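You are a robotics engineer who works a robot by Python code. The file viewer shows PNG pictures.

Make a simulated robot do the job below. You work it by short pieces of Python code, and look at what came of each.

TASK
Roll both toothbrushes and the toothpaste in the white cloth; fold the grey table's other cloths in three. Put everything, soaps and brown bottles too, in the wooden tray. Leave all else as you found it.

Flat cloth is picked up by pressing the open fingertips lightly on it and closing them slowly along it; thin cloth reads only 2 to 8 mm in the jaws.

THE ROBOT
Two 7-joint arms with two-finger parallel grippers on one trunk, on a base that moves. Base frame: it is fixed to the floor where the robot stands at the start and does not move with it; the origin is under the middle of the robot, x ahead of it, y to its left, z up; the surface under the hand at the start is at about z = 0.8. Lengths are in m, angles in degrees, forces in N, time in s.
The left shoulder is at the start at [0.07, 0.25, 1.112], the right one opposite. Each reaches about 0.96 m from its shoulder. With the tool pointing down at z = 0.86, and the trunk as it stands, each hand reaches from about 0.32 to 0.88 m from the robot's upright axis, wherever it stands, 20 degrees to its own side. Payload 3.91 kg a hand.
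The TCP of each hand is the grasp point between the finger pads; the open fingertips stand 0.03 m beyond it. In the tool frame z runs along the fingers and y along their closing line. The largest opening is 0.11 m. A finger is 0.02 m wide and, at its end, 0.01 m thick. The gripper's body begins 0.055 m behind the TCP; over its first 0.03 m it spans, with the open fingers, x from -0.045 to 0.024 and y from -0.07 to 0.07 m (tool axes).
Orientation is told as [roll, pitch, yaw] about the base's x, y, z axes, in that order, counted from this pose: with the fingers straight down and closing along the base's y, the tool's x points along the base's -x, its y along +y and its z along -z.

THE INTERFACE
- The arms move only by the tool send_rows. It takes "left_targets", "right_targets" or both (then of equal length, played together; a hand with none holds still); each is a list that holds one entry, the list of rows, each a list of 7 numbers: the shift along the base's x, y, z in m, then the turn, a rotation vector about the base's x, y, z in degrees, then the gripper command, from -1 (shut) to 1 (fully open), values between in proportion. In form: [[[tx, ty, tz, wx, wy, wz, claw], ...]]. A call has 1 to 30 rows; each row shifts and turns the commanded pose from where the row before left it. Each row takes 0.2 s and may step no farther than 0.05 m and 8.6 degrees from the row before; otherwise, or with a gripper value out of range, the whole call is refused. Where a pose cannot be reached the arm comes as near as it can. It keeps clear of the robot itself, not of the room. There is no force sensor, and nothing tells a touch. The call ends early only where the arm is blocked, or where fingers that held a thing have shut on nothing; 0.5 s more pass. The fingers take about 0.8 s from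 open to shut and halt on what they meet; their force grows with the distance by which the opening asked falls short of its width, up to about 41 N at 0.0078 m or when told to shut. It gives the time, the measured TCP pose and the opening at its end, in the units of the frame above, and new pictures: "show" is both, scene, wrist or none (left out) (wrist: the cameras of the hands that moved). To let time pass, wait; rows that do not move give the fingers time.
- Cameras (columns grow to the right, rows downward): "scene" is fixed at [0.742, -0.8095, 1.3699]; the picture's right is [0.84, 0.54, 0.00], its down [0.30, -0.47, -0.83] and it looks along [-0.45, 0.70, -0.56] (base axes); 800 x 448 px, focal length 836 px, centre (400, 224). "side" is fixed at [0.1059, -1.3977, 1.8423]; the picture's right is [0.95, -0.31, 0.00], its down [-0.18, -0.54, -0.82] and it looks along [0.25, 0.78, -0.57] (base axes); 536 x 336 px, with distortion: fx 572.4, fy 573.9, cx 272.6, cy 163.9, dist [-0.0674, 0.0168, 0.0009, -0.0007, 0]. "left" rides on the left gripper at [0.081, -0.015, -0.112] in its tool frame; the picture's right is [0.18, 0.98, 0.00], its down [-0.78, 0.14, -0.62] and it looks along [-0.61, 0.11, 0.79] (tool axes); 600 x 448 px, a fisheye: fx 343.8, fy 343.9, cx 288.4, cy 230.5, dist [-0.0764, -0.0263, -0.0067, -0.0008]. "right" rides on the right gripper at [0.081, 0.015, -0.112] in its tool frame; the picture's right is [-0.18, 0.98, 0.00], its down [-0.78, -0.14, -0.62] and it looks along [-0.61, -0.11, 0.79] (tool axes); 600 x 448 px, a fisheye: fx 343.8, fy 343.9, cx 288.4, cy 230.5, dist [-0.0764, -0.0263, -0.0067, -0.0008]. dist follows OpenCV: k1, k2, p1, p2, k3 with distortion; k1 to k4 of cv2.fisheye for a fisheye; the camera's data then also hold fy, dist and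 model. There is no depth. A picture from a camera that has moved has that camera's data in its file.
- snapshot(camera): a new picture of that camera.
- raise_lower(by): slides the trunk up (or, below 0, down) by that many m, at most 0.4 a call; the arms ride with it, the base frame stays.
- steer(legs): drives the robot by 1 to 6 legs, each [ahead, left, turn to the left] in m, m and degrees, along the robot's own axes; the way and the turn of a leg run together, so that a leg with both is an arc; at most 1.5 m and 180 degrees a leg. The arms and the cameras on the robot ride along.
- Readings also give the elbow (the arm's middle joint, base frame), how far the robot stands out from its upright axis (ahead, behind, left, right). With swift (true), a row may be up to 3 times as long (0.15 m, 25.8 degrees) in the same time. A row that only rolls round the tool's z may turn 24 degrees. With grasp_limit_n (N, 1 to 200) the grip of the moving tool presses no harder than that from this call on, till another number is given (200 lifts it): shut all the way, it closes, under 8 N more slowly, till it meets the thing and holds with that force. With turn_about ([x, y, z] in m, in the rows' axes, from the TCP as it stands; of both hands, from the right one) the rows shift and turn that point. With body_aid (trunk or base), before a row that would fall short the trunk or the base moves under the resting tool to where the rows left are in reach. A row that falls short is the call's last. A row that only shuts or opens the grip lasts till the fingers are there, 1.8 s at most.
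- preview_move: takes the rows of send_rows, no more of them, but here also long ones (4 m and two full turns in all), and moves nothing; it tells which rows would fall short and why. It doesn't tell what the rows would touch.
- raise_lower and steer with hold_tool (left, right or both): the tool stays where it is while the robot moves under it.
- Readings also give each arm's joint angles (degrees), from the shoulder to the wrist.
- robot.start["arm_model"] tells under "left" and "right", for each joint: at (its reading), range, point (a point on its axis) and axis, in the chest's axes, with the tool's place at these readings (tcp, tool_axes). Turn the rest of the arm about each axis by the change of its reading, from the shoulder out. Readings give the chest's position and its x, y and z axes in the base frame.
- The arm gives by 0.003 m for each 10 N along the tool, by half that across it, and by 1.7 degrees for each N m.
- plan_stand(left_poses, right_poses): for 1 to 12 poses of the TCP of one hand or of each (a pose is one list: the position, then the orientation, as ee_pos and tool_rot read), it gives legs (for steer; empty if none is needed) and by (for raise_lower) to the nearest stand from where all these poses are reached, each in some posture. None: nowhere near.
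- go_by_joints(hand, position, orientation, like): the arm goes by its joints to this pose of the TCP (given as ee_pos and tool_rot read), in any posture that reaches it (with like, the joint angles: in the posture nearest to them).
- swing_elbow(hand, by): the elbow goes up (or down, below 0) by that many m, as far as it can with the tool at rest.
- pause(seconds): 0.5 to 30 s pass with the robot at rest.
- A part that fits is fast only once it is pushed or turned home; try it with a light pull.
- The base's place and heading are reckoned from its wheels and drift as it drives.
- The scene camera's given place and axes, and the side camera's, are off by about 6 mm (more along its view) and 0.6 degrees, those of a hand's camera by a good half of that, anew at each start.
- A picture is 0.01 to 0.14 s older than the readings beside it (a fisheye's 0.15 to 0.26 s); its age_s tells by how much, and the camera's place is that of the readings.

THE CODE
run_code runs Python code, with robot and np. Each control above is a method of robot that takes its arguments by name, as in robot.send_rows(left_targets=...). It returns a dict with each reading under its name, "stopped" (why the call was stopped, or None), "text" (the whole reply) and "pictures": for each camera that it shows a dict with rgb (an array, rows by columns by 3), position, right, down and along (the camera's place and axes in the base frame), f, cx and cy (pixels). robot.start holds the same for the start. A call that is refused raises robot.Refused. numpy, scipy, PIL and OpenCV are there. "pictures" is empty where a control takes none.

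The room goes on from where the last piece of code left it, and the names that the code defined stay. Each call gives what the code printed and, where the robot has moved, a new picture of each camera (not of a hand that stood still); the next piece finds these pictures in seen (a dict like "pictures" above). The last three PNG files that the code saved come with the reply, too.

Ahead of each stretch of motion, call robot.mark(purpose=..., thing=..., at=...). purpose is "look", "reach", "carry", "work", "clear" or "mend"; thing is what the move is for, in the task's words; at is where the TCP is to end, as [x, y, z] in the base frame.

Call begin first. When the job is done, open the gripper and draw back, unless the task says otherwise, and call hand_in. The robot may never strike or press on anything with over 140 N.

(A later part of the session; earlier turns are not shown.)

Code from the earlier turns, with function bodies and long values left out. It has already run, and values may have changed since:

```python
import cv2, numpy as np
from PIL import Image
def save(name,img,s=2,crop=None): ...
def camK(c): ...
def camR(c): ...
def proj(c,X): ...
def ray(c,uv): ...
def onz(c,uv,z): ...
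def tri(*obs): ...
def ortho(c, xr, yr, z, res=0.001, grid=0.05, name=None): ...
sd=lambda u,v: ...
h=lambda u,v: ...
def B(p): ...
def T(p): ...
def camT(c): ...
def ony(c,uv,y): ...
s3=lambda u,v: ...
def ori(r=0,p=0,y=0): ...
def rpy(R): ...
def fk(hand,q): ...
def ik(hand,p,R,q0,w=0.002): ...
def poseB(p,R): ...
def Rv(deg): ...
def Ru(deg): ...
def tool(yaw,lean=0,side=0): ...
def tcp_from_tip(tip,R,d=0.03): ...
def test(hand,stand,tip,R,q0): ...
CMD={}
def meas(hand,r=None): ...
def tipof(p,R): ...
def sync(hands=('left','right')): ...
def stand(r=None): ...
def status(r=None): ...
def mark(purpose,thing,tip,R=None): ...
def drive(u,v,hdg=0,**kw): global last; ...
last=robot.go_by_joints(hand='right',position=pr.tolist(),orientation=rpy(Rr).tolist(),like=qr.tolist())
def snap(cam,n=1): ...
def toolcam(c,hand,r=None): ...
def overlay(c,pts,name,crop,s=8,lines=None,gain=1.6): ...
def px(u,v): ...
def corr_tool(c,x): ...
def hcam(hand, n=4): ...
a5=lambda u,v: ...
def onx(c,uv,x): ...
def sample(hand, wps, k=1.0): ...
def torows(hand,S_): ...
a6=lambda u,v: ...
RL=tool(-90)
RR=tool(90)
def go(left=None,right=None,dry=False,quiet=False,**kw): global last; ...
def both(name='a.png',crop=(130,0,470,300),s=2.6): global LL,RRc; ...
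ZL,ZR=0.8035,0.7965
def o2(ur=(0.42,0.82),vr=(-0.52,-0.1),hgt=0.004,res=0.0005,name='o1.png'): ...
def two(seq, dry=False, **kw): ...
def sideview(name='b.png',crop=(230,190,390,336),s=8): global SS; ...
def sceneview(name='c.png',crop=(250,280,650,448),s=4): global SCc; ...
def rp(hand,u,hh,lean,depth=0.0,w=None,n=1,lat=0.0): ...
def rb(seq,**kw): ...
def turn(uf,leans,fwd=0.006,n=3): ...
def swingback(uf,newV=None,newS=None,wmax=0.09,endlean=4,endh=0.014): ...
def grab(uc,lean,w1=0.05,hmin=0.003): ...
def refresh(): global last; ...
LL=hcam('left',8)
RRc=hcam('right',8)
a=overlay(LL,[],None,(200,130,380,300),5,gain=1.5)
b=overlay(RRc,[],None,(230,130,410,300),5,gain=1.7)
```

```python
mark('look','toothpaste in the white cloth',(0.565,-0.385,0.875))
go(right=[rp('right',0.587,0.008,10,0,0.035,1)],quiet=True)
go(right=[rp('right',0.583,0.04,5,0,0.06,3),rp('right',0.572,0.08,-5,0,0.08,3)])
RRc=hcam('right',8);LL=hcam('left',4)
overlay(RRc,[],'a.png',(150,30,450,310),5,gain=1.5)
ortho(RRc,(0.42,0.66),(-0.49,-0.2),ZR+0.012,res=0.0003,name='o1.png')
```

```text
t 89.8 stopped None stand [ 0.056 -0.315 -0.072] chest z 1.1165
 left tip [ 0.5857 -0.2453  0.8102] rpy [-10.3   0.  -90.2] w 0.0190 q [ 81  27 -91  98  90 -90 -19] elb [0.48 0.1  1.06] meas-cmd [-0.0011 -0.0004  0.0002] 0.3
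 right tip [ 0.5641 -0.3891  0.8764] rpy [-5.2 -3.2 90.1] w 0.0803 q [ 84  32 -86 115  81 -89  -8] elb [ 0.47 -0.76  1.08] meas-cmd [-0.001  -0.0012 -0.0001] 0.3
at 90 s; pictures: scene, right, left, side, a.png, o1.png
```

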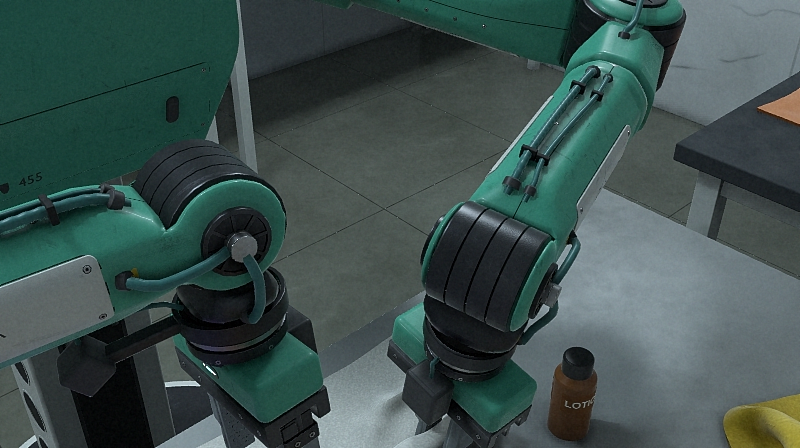

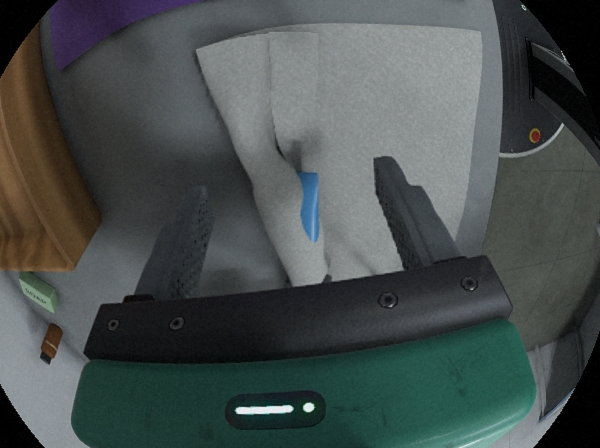

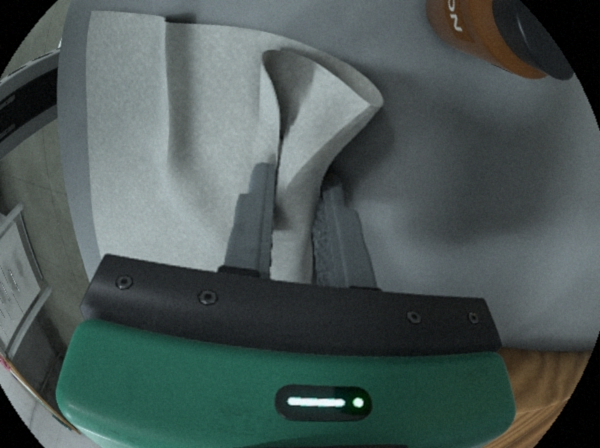

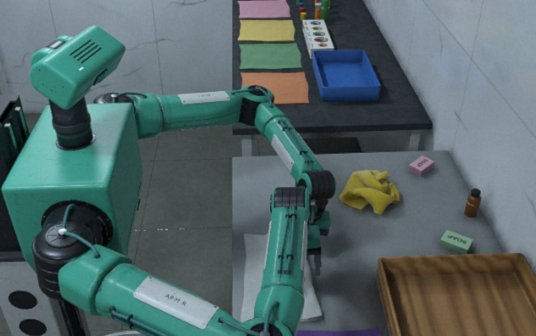

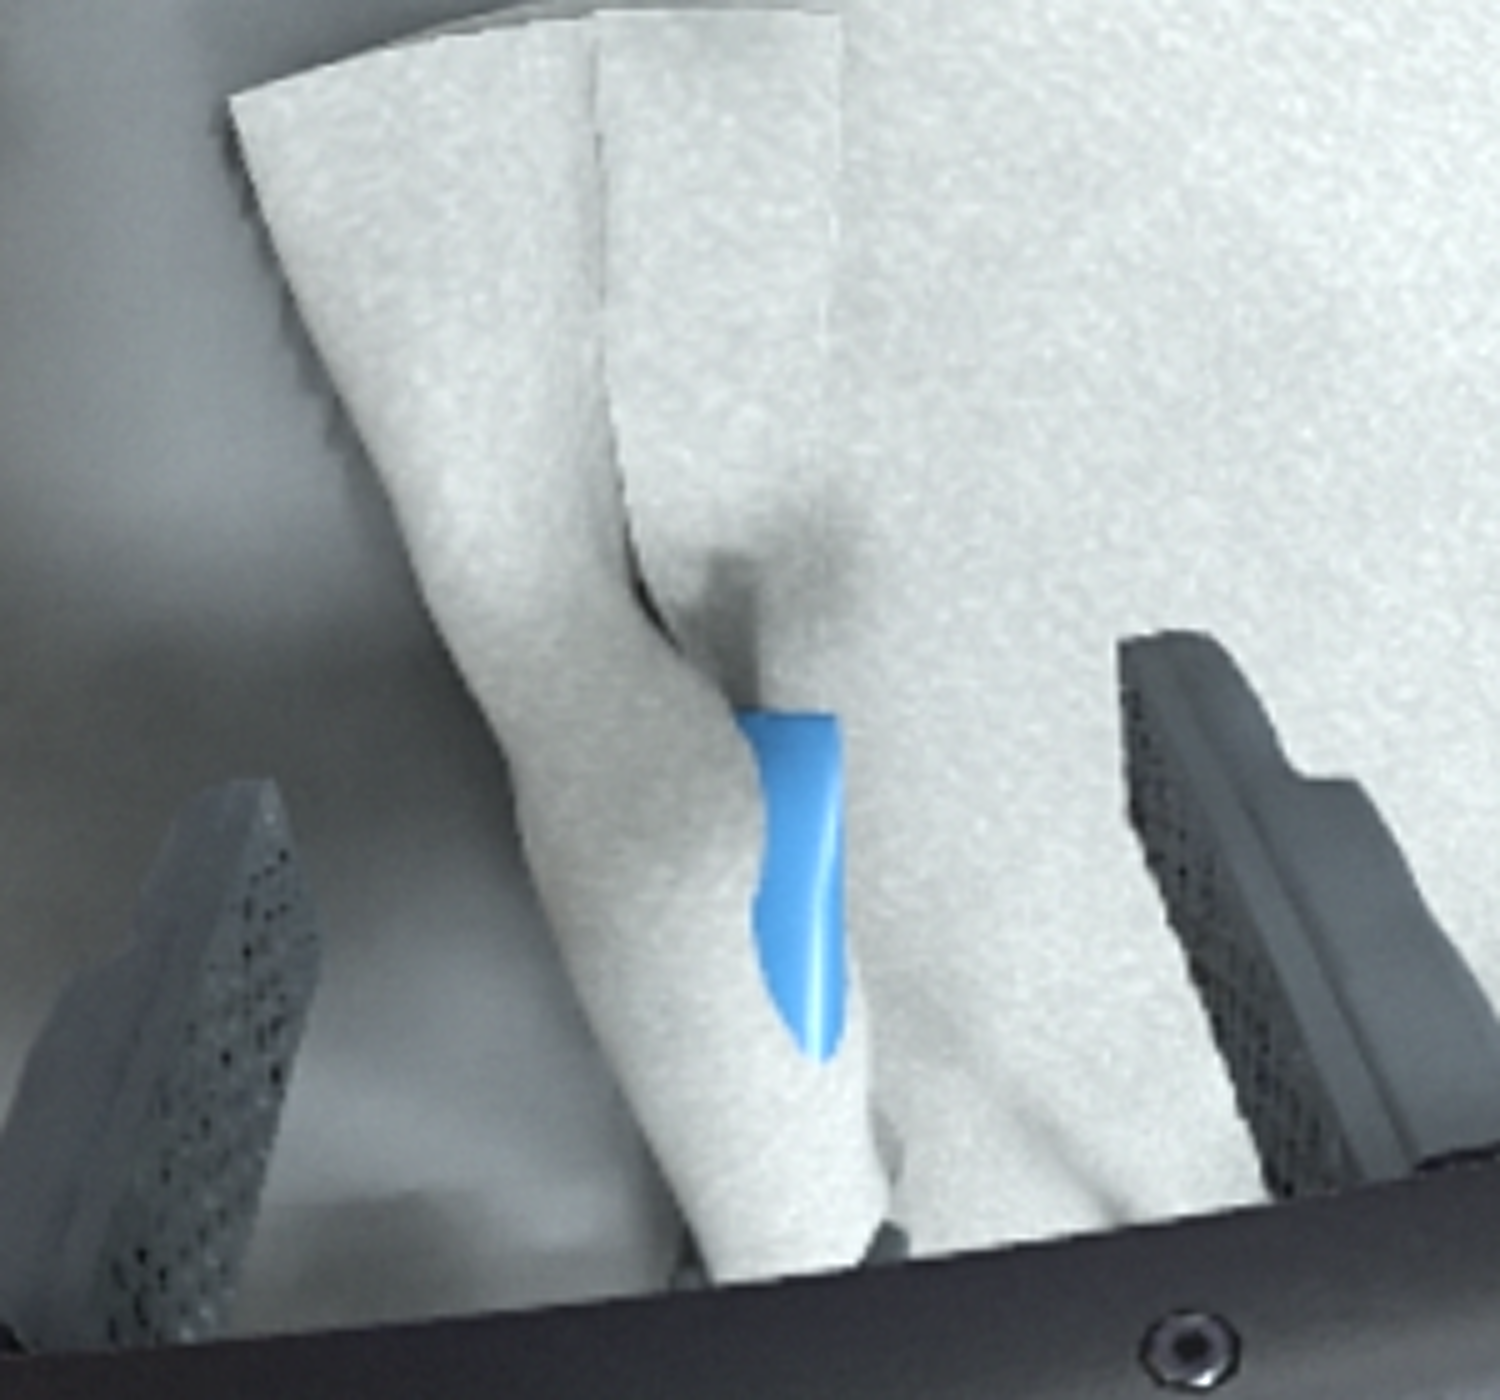

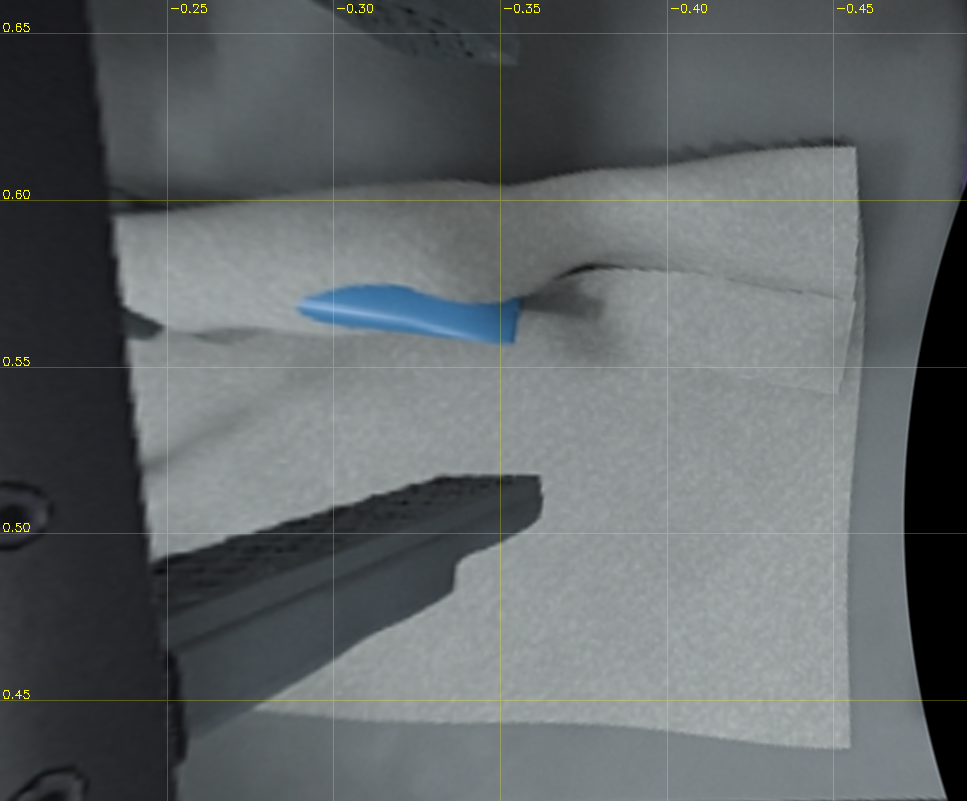

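```python
mark('reach','white cloth',(0.46,-0.23,0.85))
go([rp('left',0.578,0.009,4,0,0.04,2),rp('left',0.566,0.03,0,0,0.06,2),((0.53,-0.236,ZL+0.06),RL,0.04,3),((0.465,-0.230,ZL+0.045),RL,0.02,3)],
   [(None,None,None,2),((0.50,-0.387,ZR+0.065),RR,0.04,5),((0.447,-0.386,ZR+0.045),RR,0.02,3)])
both(crop=(60,0,540,320),s=1.9);o2((0.38,0.68),(-0.49,-0.13),hgt=0.002,res=0.0004);sideview()
```

```text
t 92.3 stopped None stand [ 0.056 -0.315 -0.072] chest z 1.1157
 left tip [ 0.4642 -0.2304  0.8491] rpy [ -0.2   0.1 -90.2] w 0.0330 q [ 84  34 -91 127  83 -90   3] elb [0.46 0.14 1.08] meas-cmd [-0.0007 -0.0005  0.0006] 0.3
 right tip [ 0.4463 -0.3872  0.8415] rpy [-0.3  0.  89.9] w 0.0473 q [ 81  31 -90 129  80 -91   8] elb [ 0.47 -0.76  1.06] meas-cmd [-0.0009 -0.0012 -0.    ] 0.3
at 94 s; pictures: scene, right, left, side, a.png, o1.png, b.png
```

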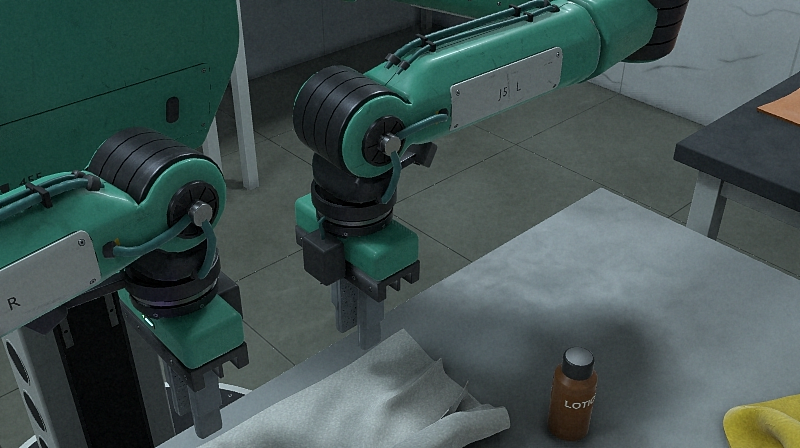

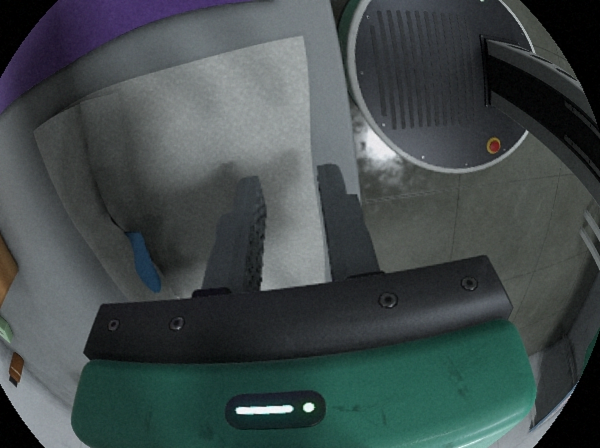

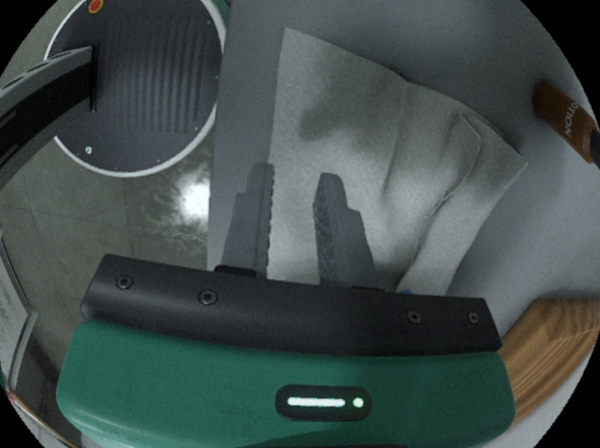

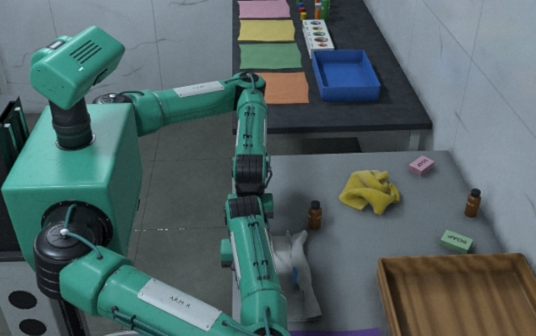

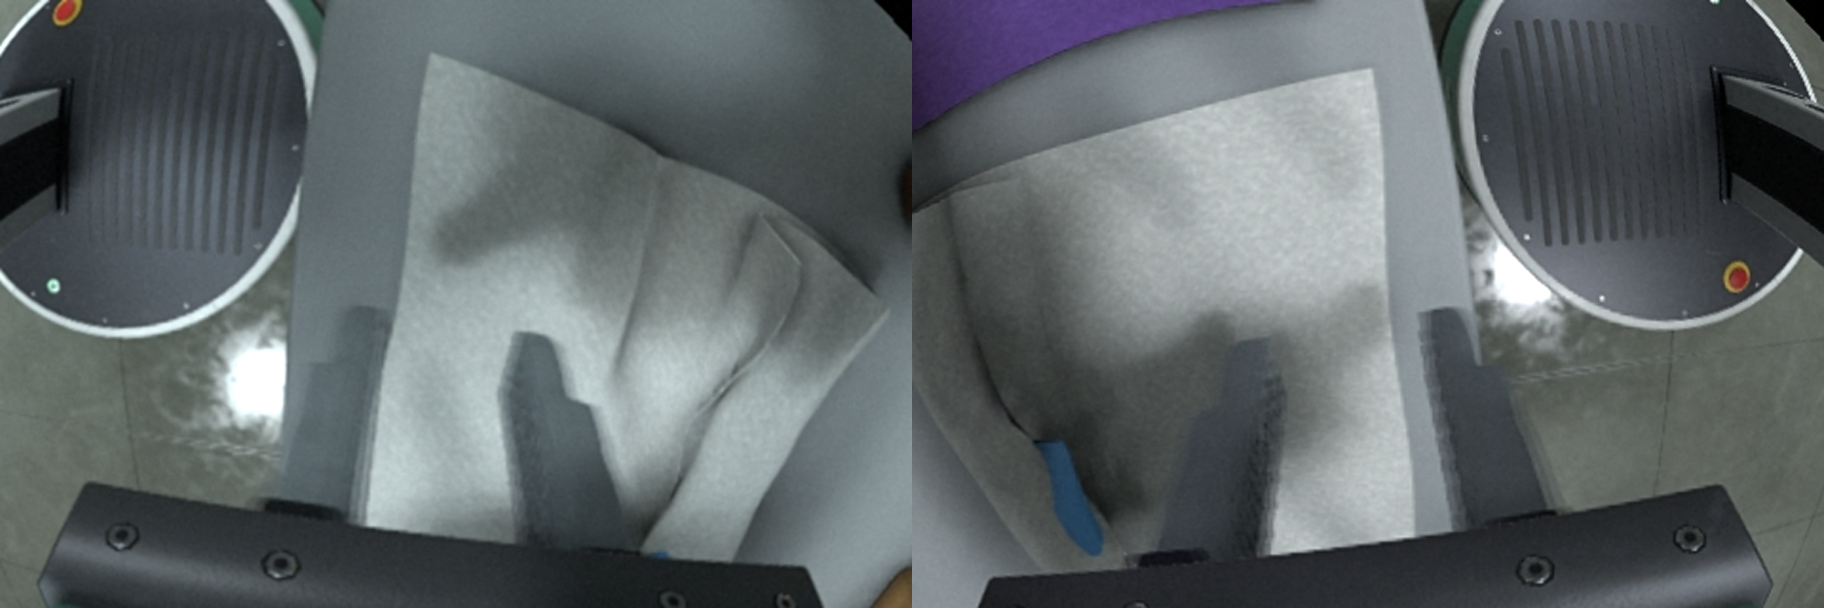

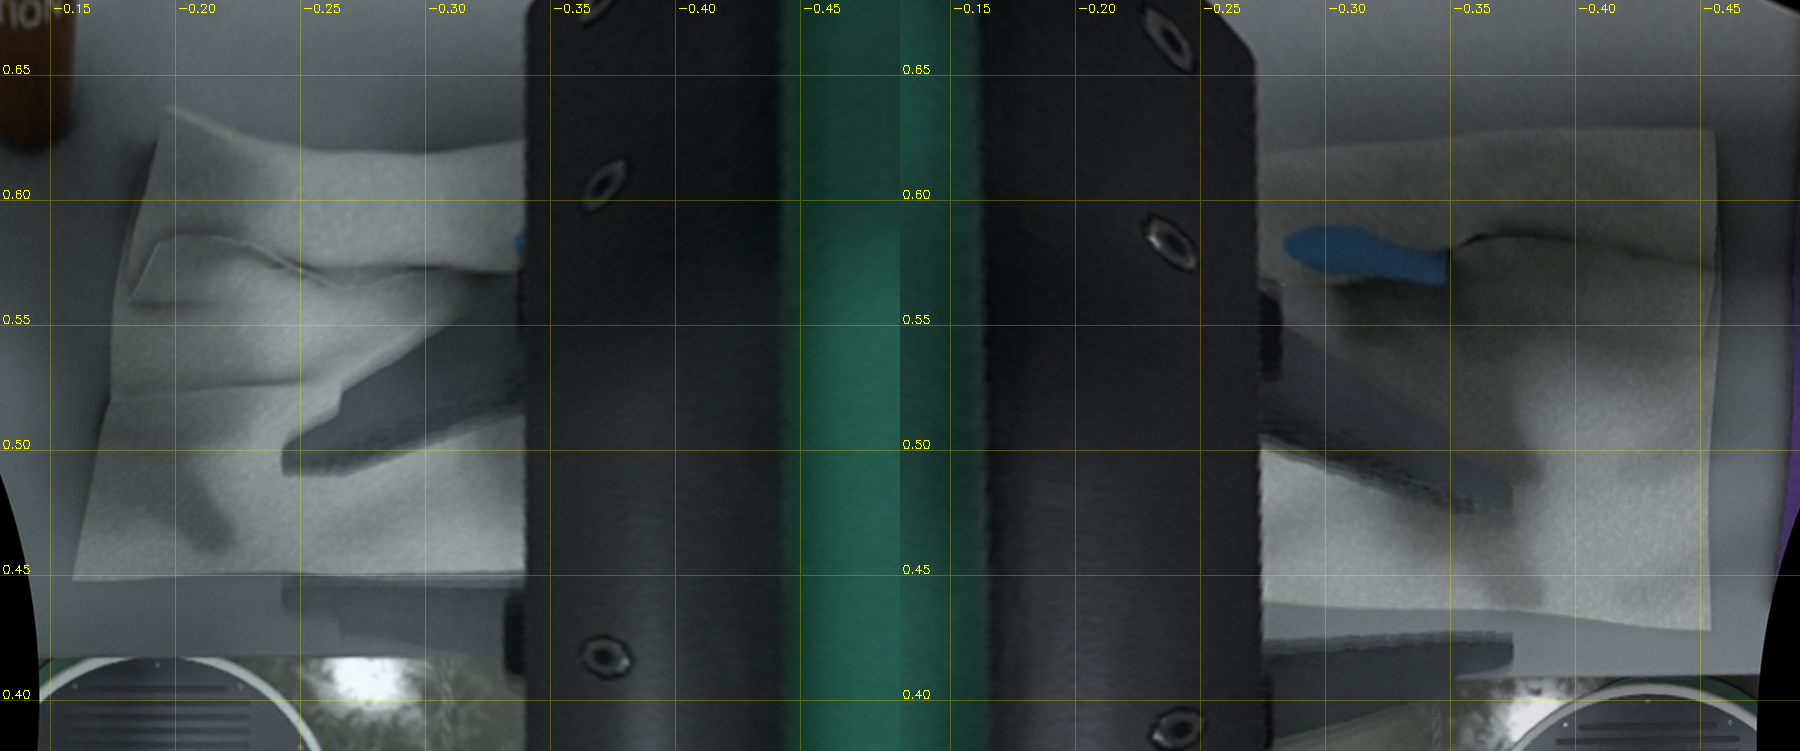

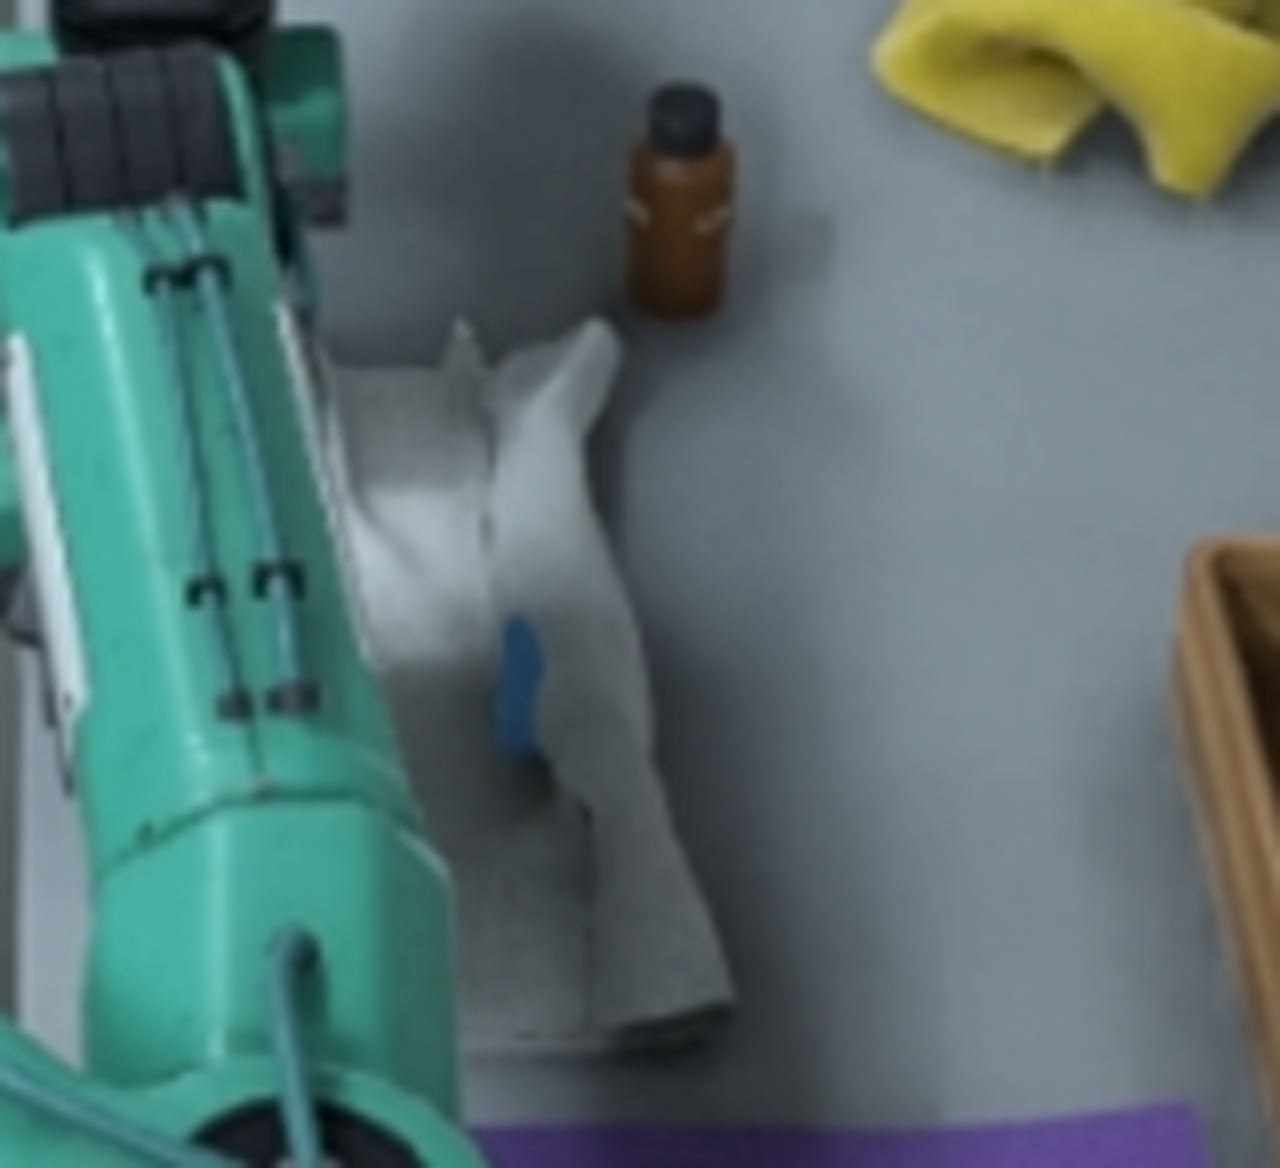

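```python
def press(targets,want=0.002,tries=2):
    # lower further until each hand shows a light deflection
    for i in range(tries):
        mv={}
        for hd in targets:
            dz=(meas(hd)[0]-CMD[hd][0])[2]
            if dz<want-0.0008:
                t=tipof(*CMD[hd]); mv[hd]=[(t-[0,0,(want-dz) if dz>0.0008 else want+0.0015],None,None,1)]
        if not mv: break
        go(quiet=True,**mv)
    status()
eL=np.array([0.452,-0.230,ZL-0.003]);eR=np.array([0.435,-0.385,ZR-0.003])
mark('reach','white cloth',eL)
go([(eL+[0,0,0.012],RL,0.02,2),(eL,RL,0.02,2)],[(eR+[0,0,0.012],RR,0.02,2),(eR,RR,0.02,2)],grasp_limit_n=30,quiet=True)
press(['left','right'])
both(crop=(200,100,400,290),s=4.5)
```

```text
t 95.2 stopped None stand [ 0.056 -0.315 -0.072] chest z 1.1158
 left tip [ 0.4509 -0.2304  0.8037] rpy [  0.3   0.  -90.2] w 0.0208 q [ 80  34 -96 128  76 -86   5] elb [0.46 0.14 1.05] meas-cmd [-0.0013 -0.0004  0.0032] 0.3
 right tip [ 0.4346 -0.3857  0.7994] rpy [-0.5 -0.2 89.8] w 0.0203 q [ 76  31 -94 129  74 -89   9] elb [ 0.47 -0.76  1.03] meas-cmd [-0.0006 -0.0008  0.0059] 0.6
at 95 s; pictures: scene, right, left, side, a.png
```

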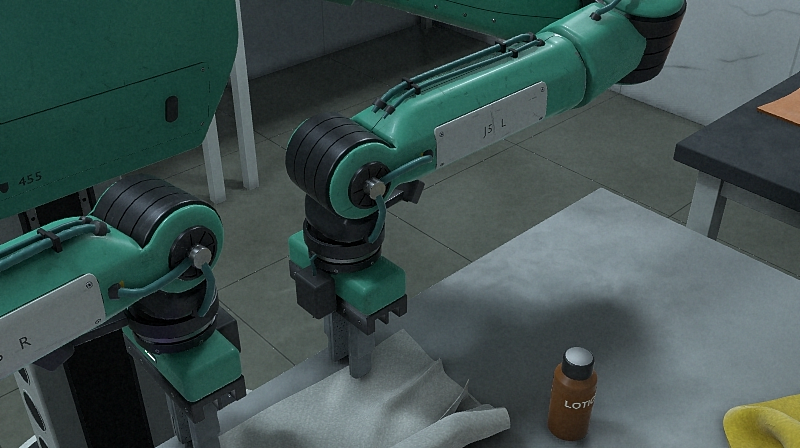

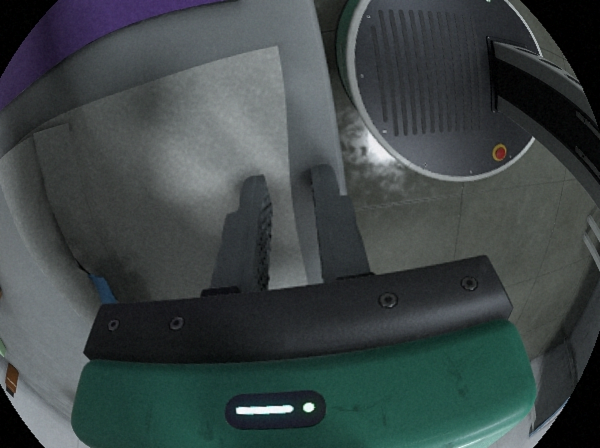

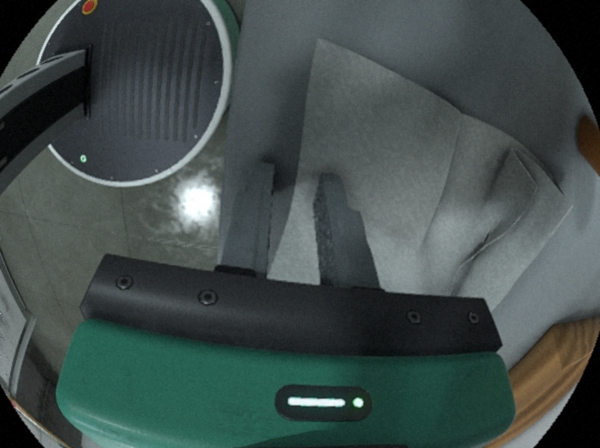

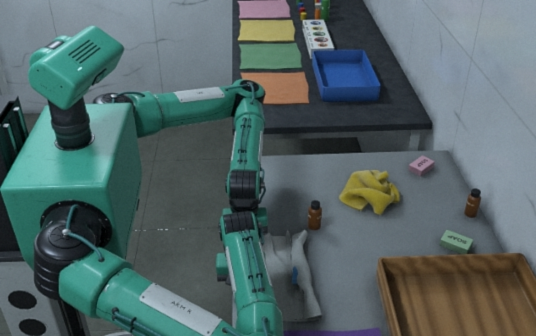

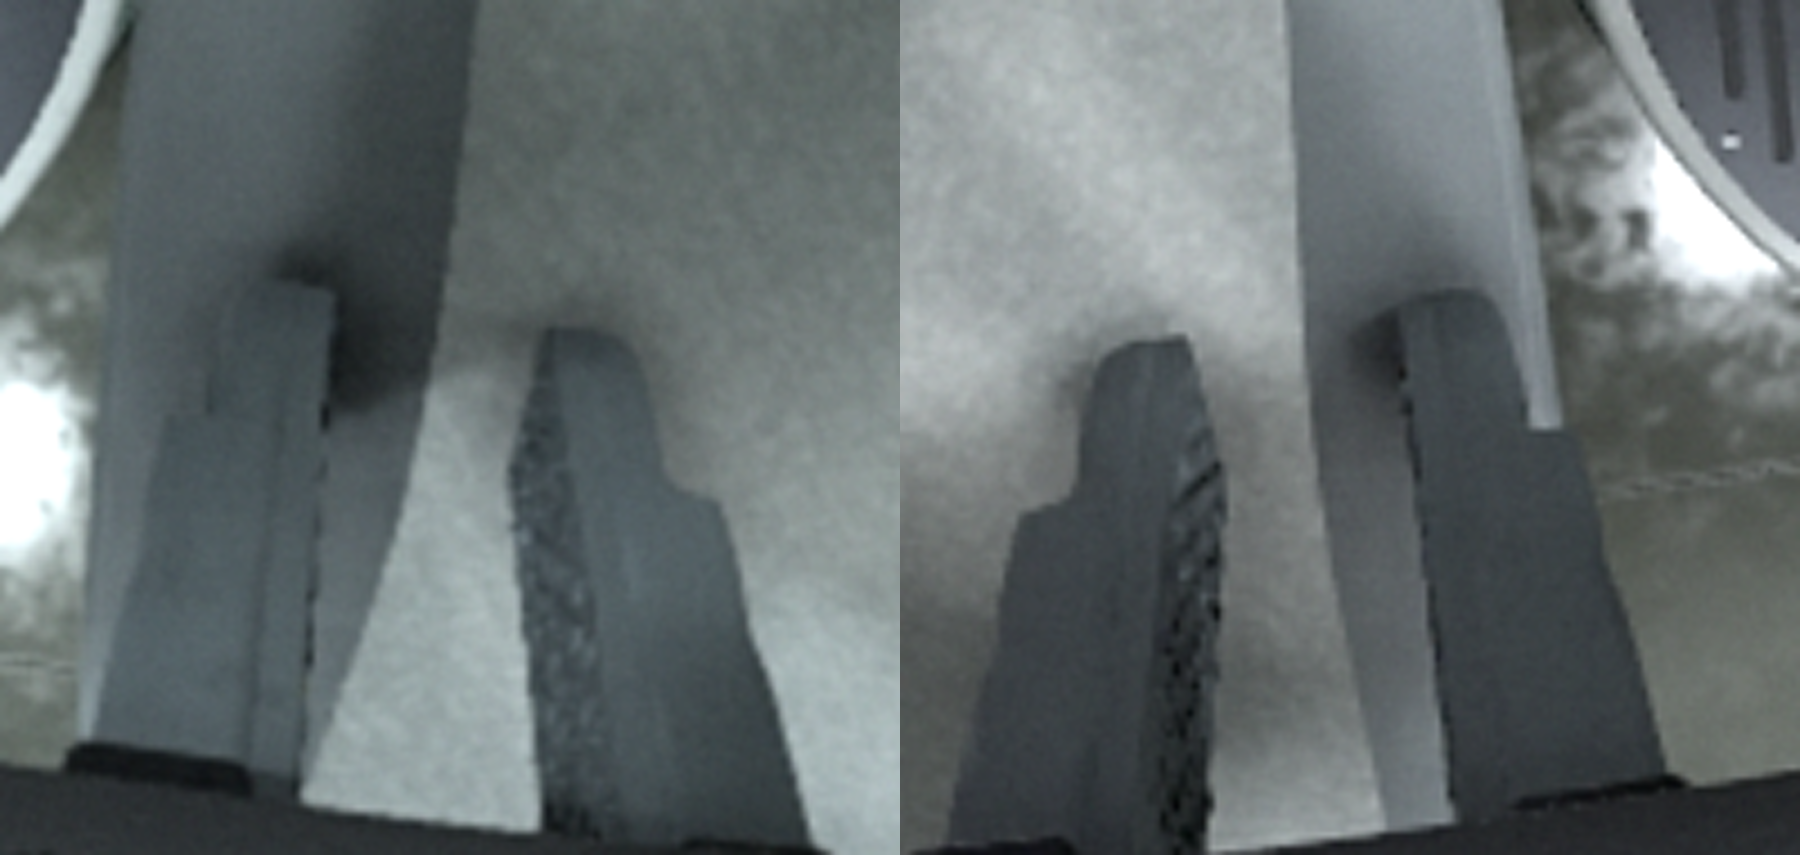

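```python
mark('work','white cloth',eL)
go([(None,None,0.014,2),(None,None,0.0,1),(None,None,0.0,2)],[(eR+[0,0,0.003],None,0.014,2),(None,None,0.0,1),(None,None,0.0,2)],grasp_limit_n=30)
both(crop=(200,60,400,290),s=4.2)
```

```text
t 101.0 stopped None stand [ 0.056 -0.315 -0.072] chest z 1.1156
 left tip [ 0.4518 -0.2306  0.8036] rpy [  0.1   0.1 -90.2] w 0.0005 q [ 80  34 -96 128  76 -87   5] elb [0.46 0.14 1.05] meas-cmd [-0.0003 -0.0007  0.0031] 0.2
 right tip [ 0.4345 -0.3854  0.7996] rpy [-0.1  0.2 90.1] w 0.0000 q [ 77  30 -94 129  74 -89   8] elb [ 0.47 -0.75  1.03] meas-cmd [-0.0005 -0.0003  0.0031] 0.3
at 101 s; pictures: scene, right, left, side, a.png
```

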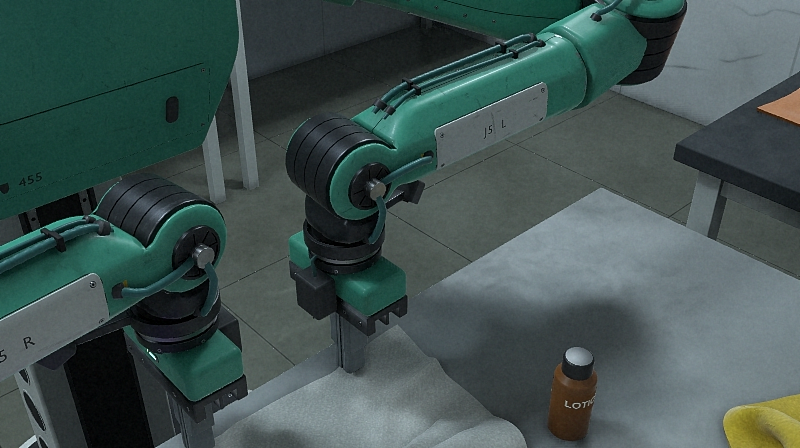

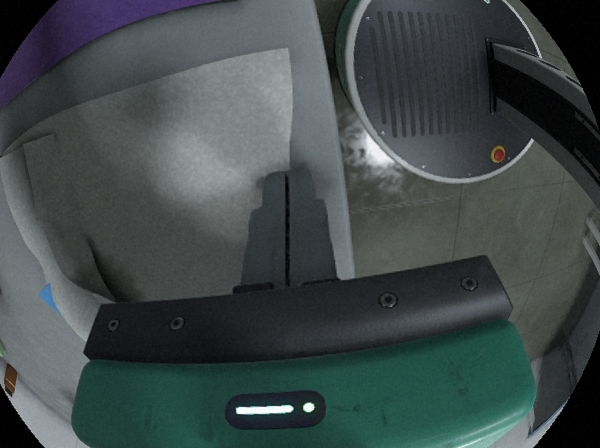

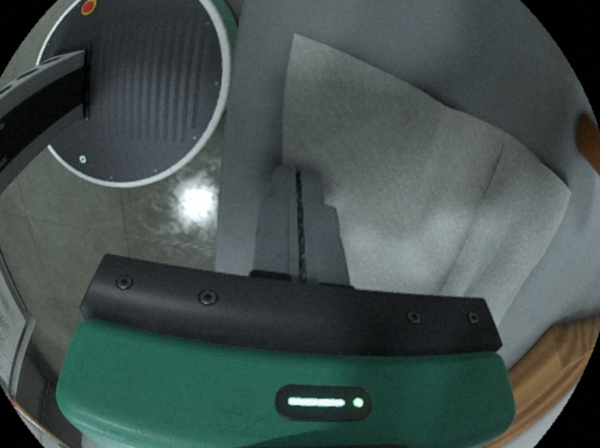

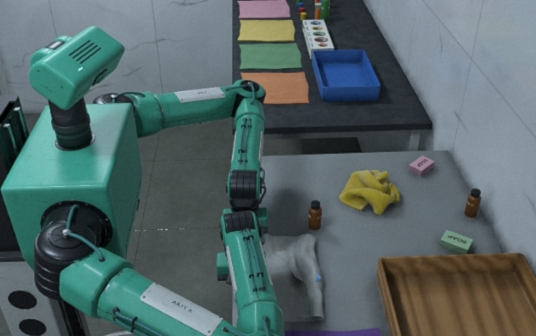

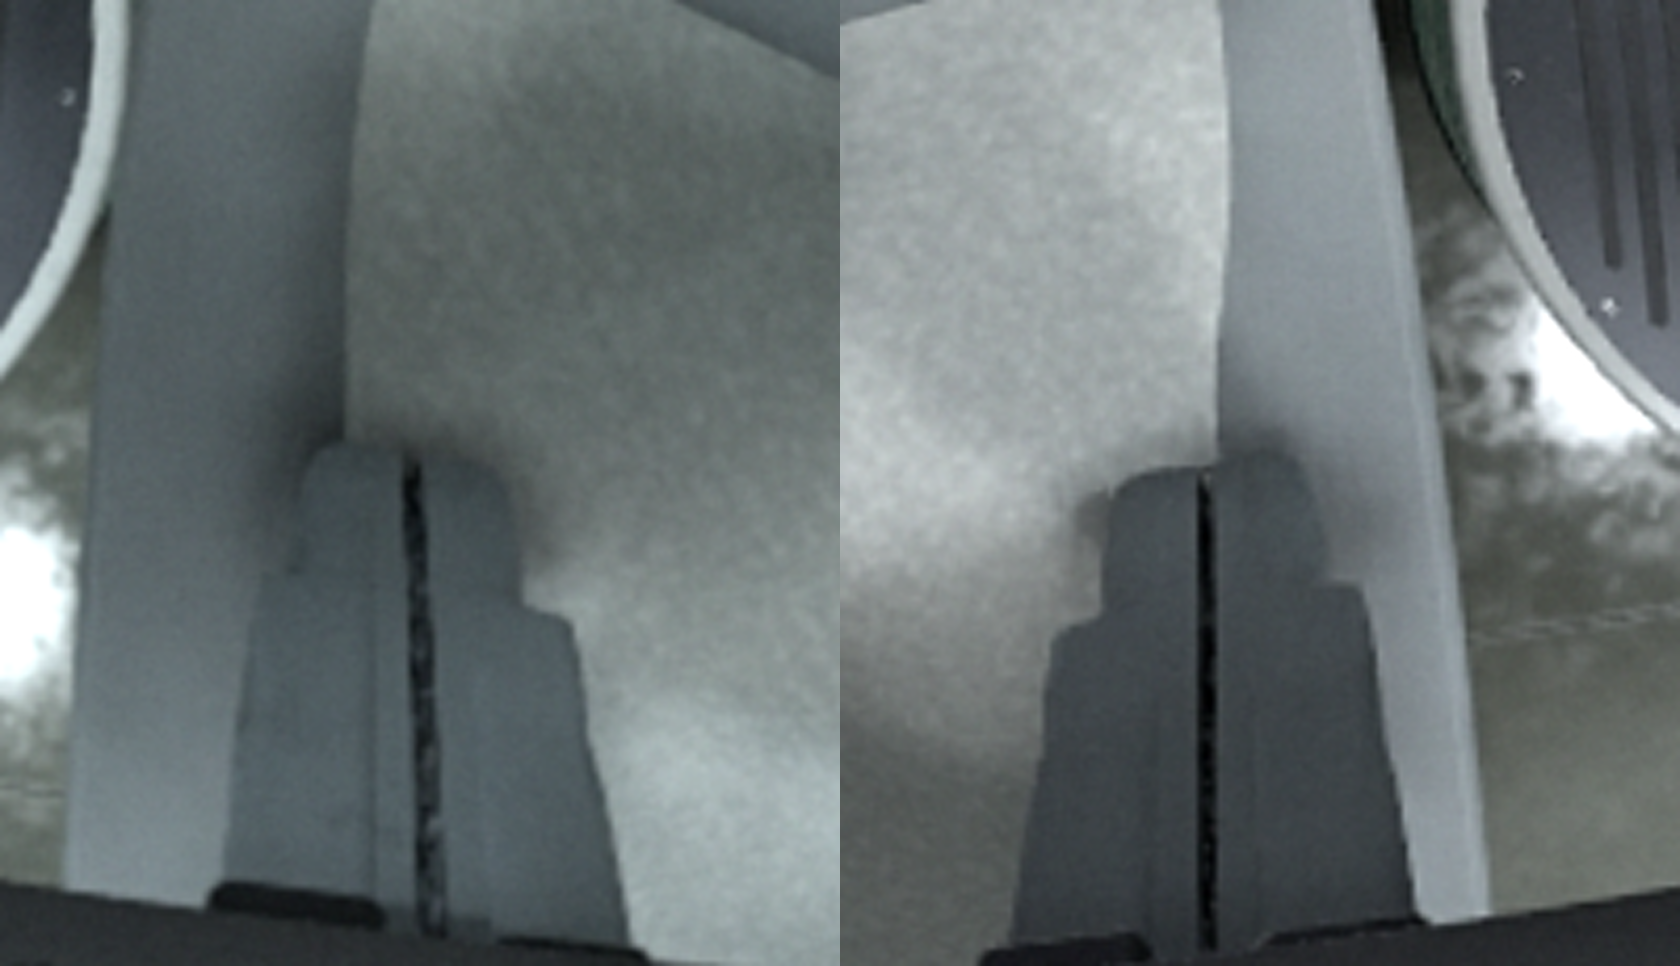

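```python
o2((0.38,0.70),(-0.49,-0.13),hgt=0.004,res=0.0004);sideview();sceneview(crop=(200,290,620,448),s=4)
```

```text
at 101 s; pictures: o1.png, b.png, c.png
```

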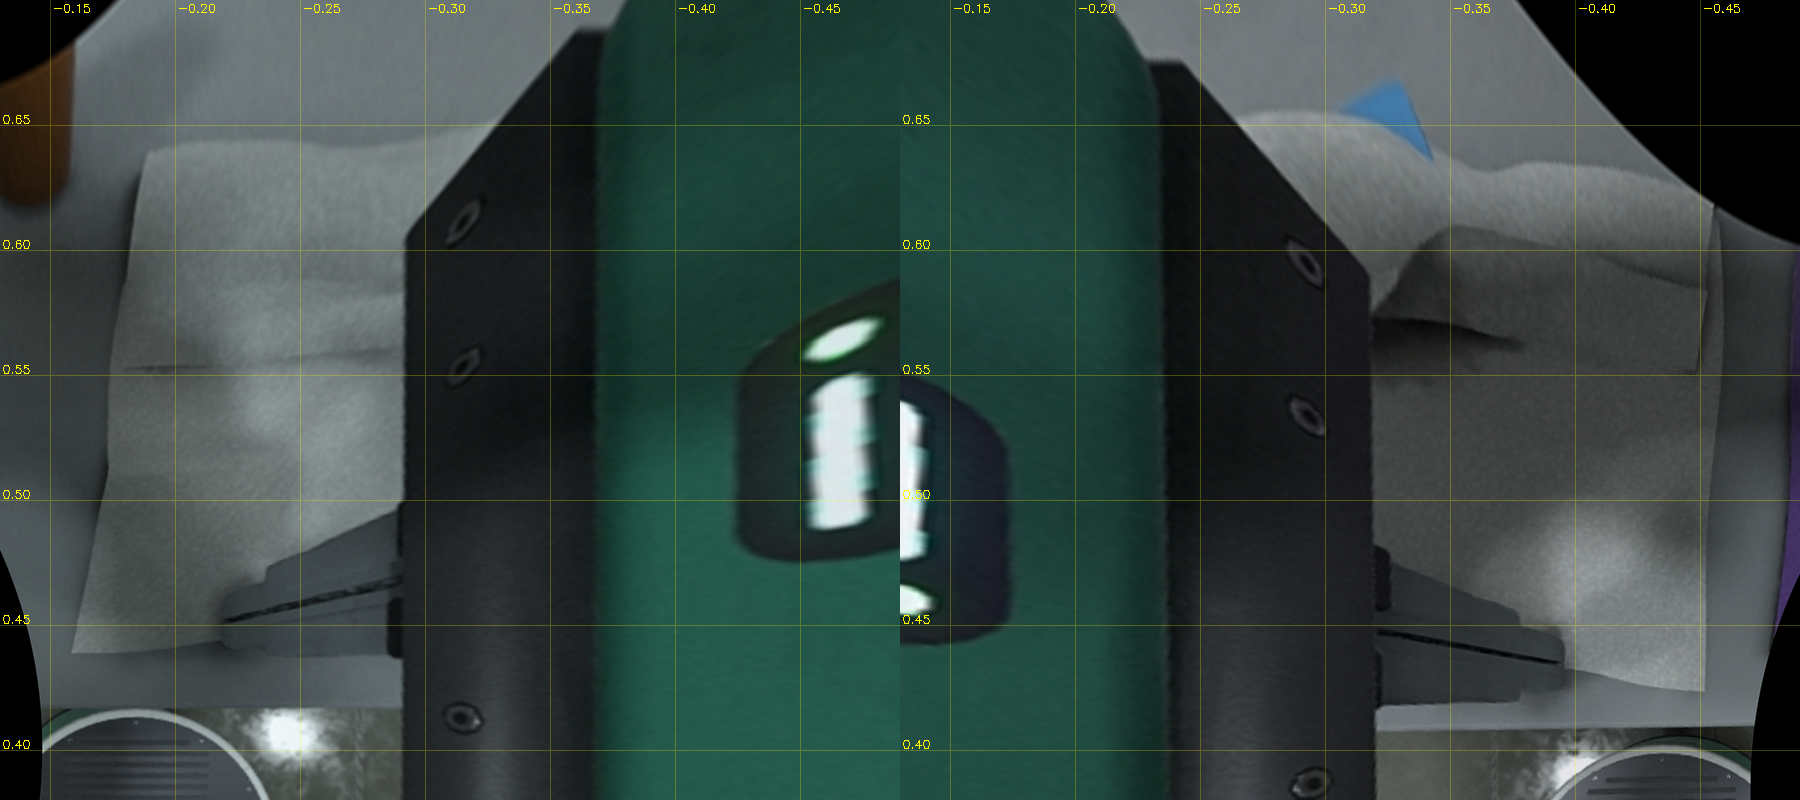

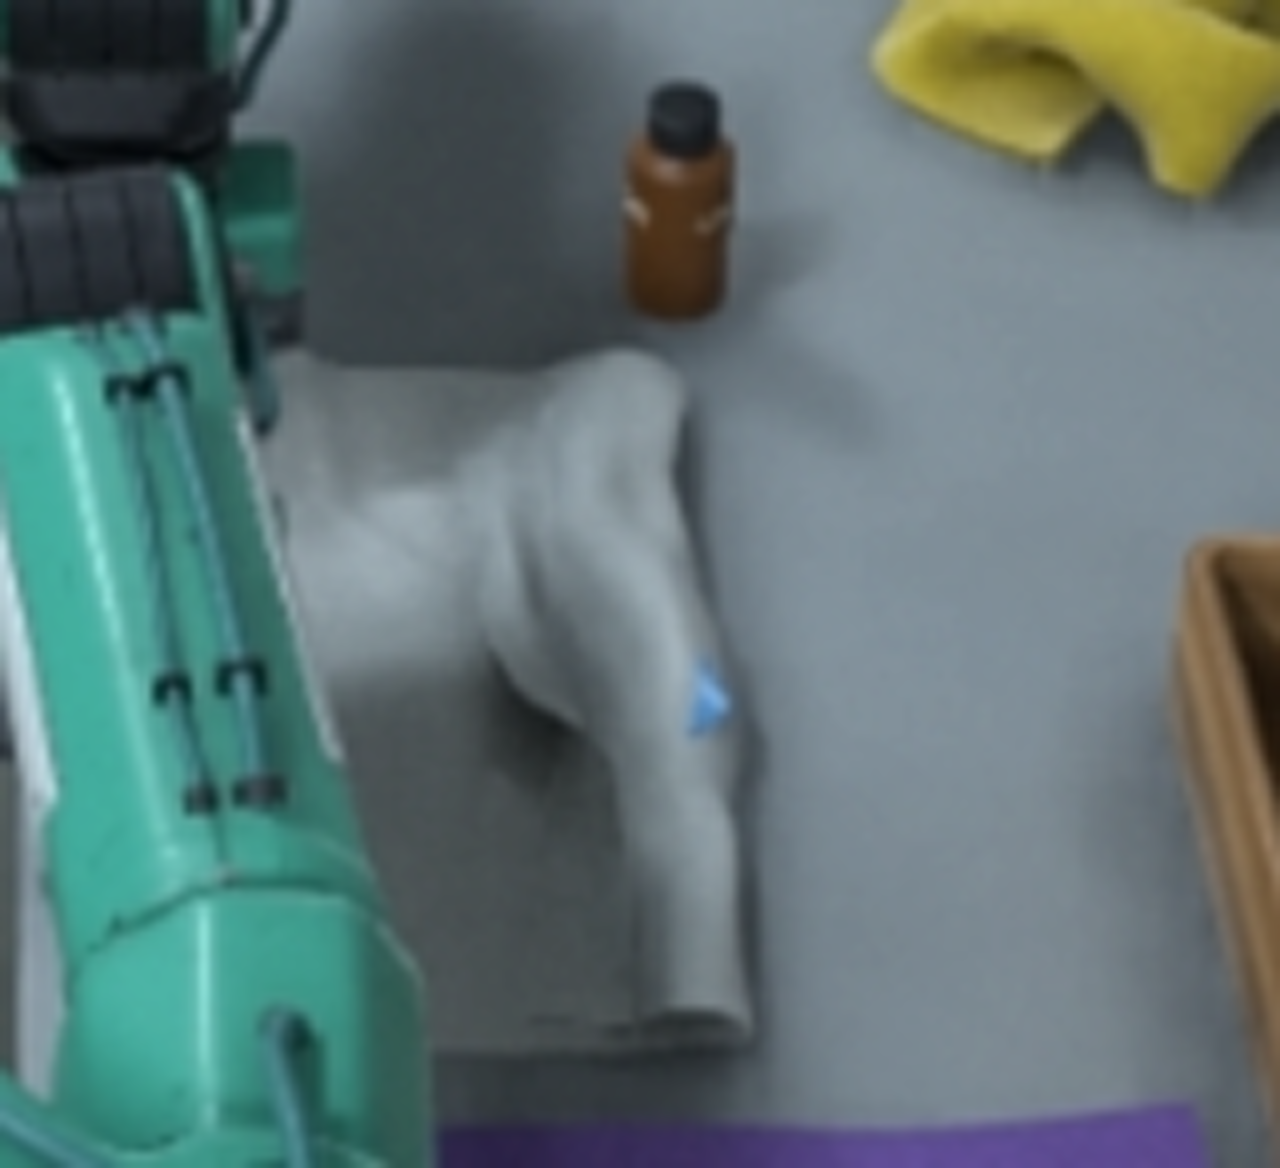

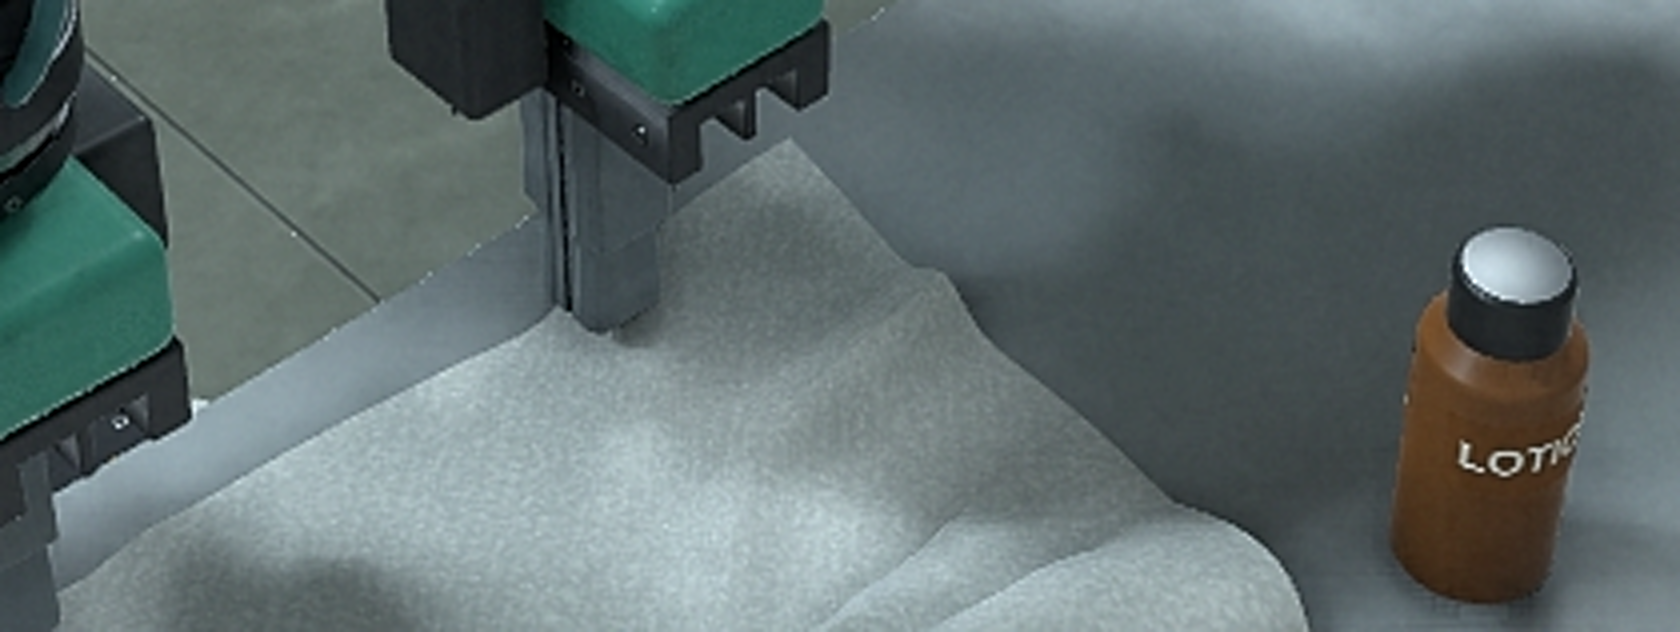

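```python
def pinch(spec,w0=0.038,dirv=None,one_sided=0.0,n=6,force=25):
    # fingers already pressed on the cloth with opening w0; close slowly, the centre moving by one_sided*w0/2 along dirv
    mv={}
    for hd in spec:
        t=tipof(*CMD[hd]); d=np.array(spec[hd],float)*one_sided*w0/2
        mv[hd]=[(t+d*(1-0.013/w0),None,0.013,n-1),(t+d,None,0.0,2),(None,None,0.0,2)]
    go(grasp_limit_n=force,**mv)
eL=np.array([0.468,-0.232,0.8015]);eR=np.array([0.4585,-0.386,0.797])
mark('mend','white cloth',eL)
go([((0.453,-0.230,0.818),None,0.012,2),(eL+[0,0,0.016],None,0.038,2),(eL,None,0.038,3)],[((0.436,-0.385,0.814),None,0.012,2),(eR+[0,0,0.016],None,0.038,2),(eR,None,0.038,3)],quiet=True)
press(['left','right'])
both(crop=(130,30,470,300),s=2.6)
```

```text
t 102.8 stopped None stand [ 0.056 -0.315 -0.072] chest z 1.1167
 left tip [ 0.4671 -0.2323  0.804 ] rpy [  0.1   0.  -90.2] w 0.0374 q [ 80  34 -95 126  76 -86   3] elb [0.46 0.14 1.05] meas-cmd [-0.001  -0.0003  0.0025] 0.2
 right tip [ 0.4579 -0.3871  0.7996] rpy [ 0.   0.1 90.1] w 0.0380 q [ 77  31 -94 125  75 -88   5] elb [ 0.47 -0.76  1.04] meas-cmd [-0.0006 -0.001   0.0026] 0.2
at 103 s; pictures: scene, right, left, side, a.png
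```

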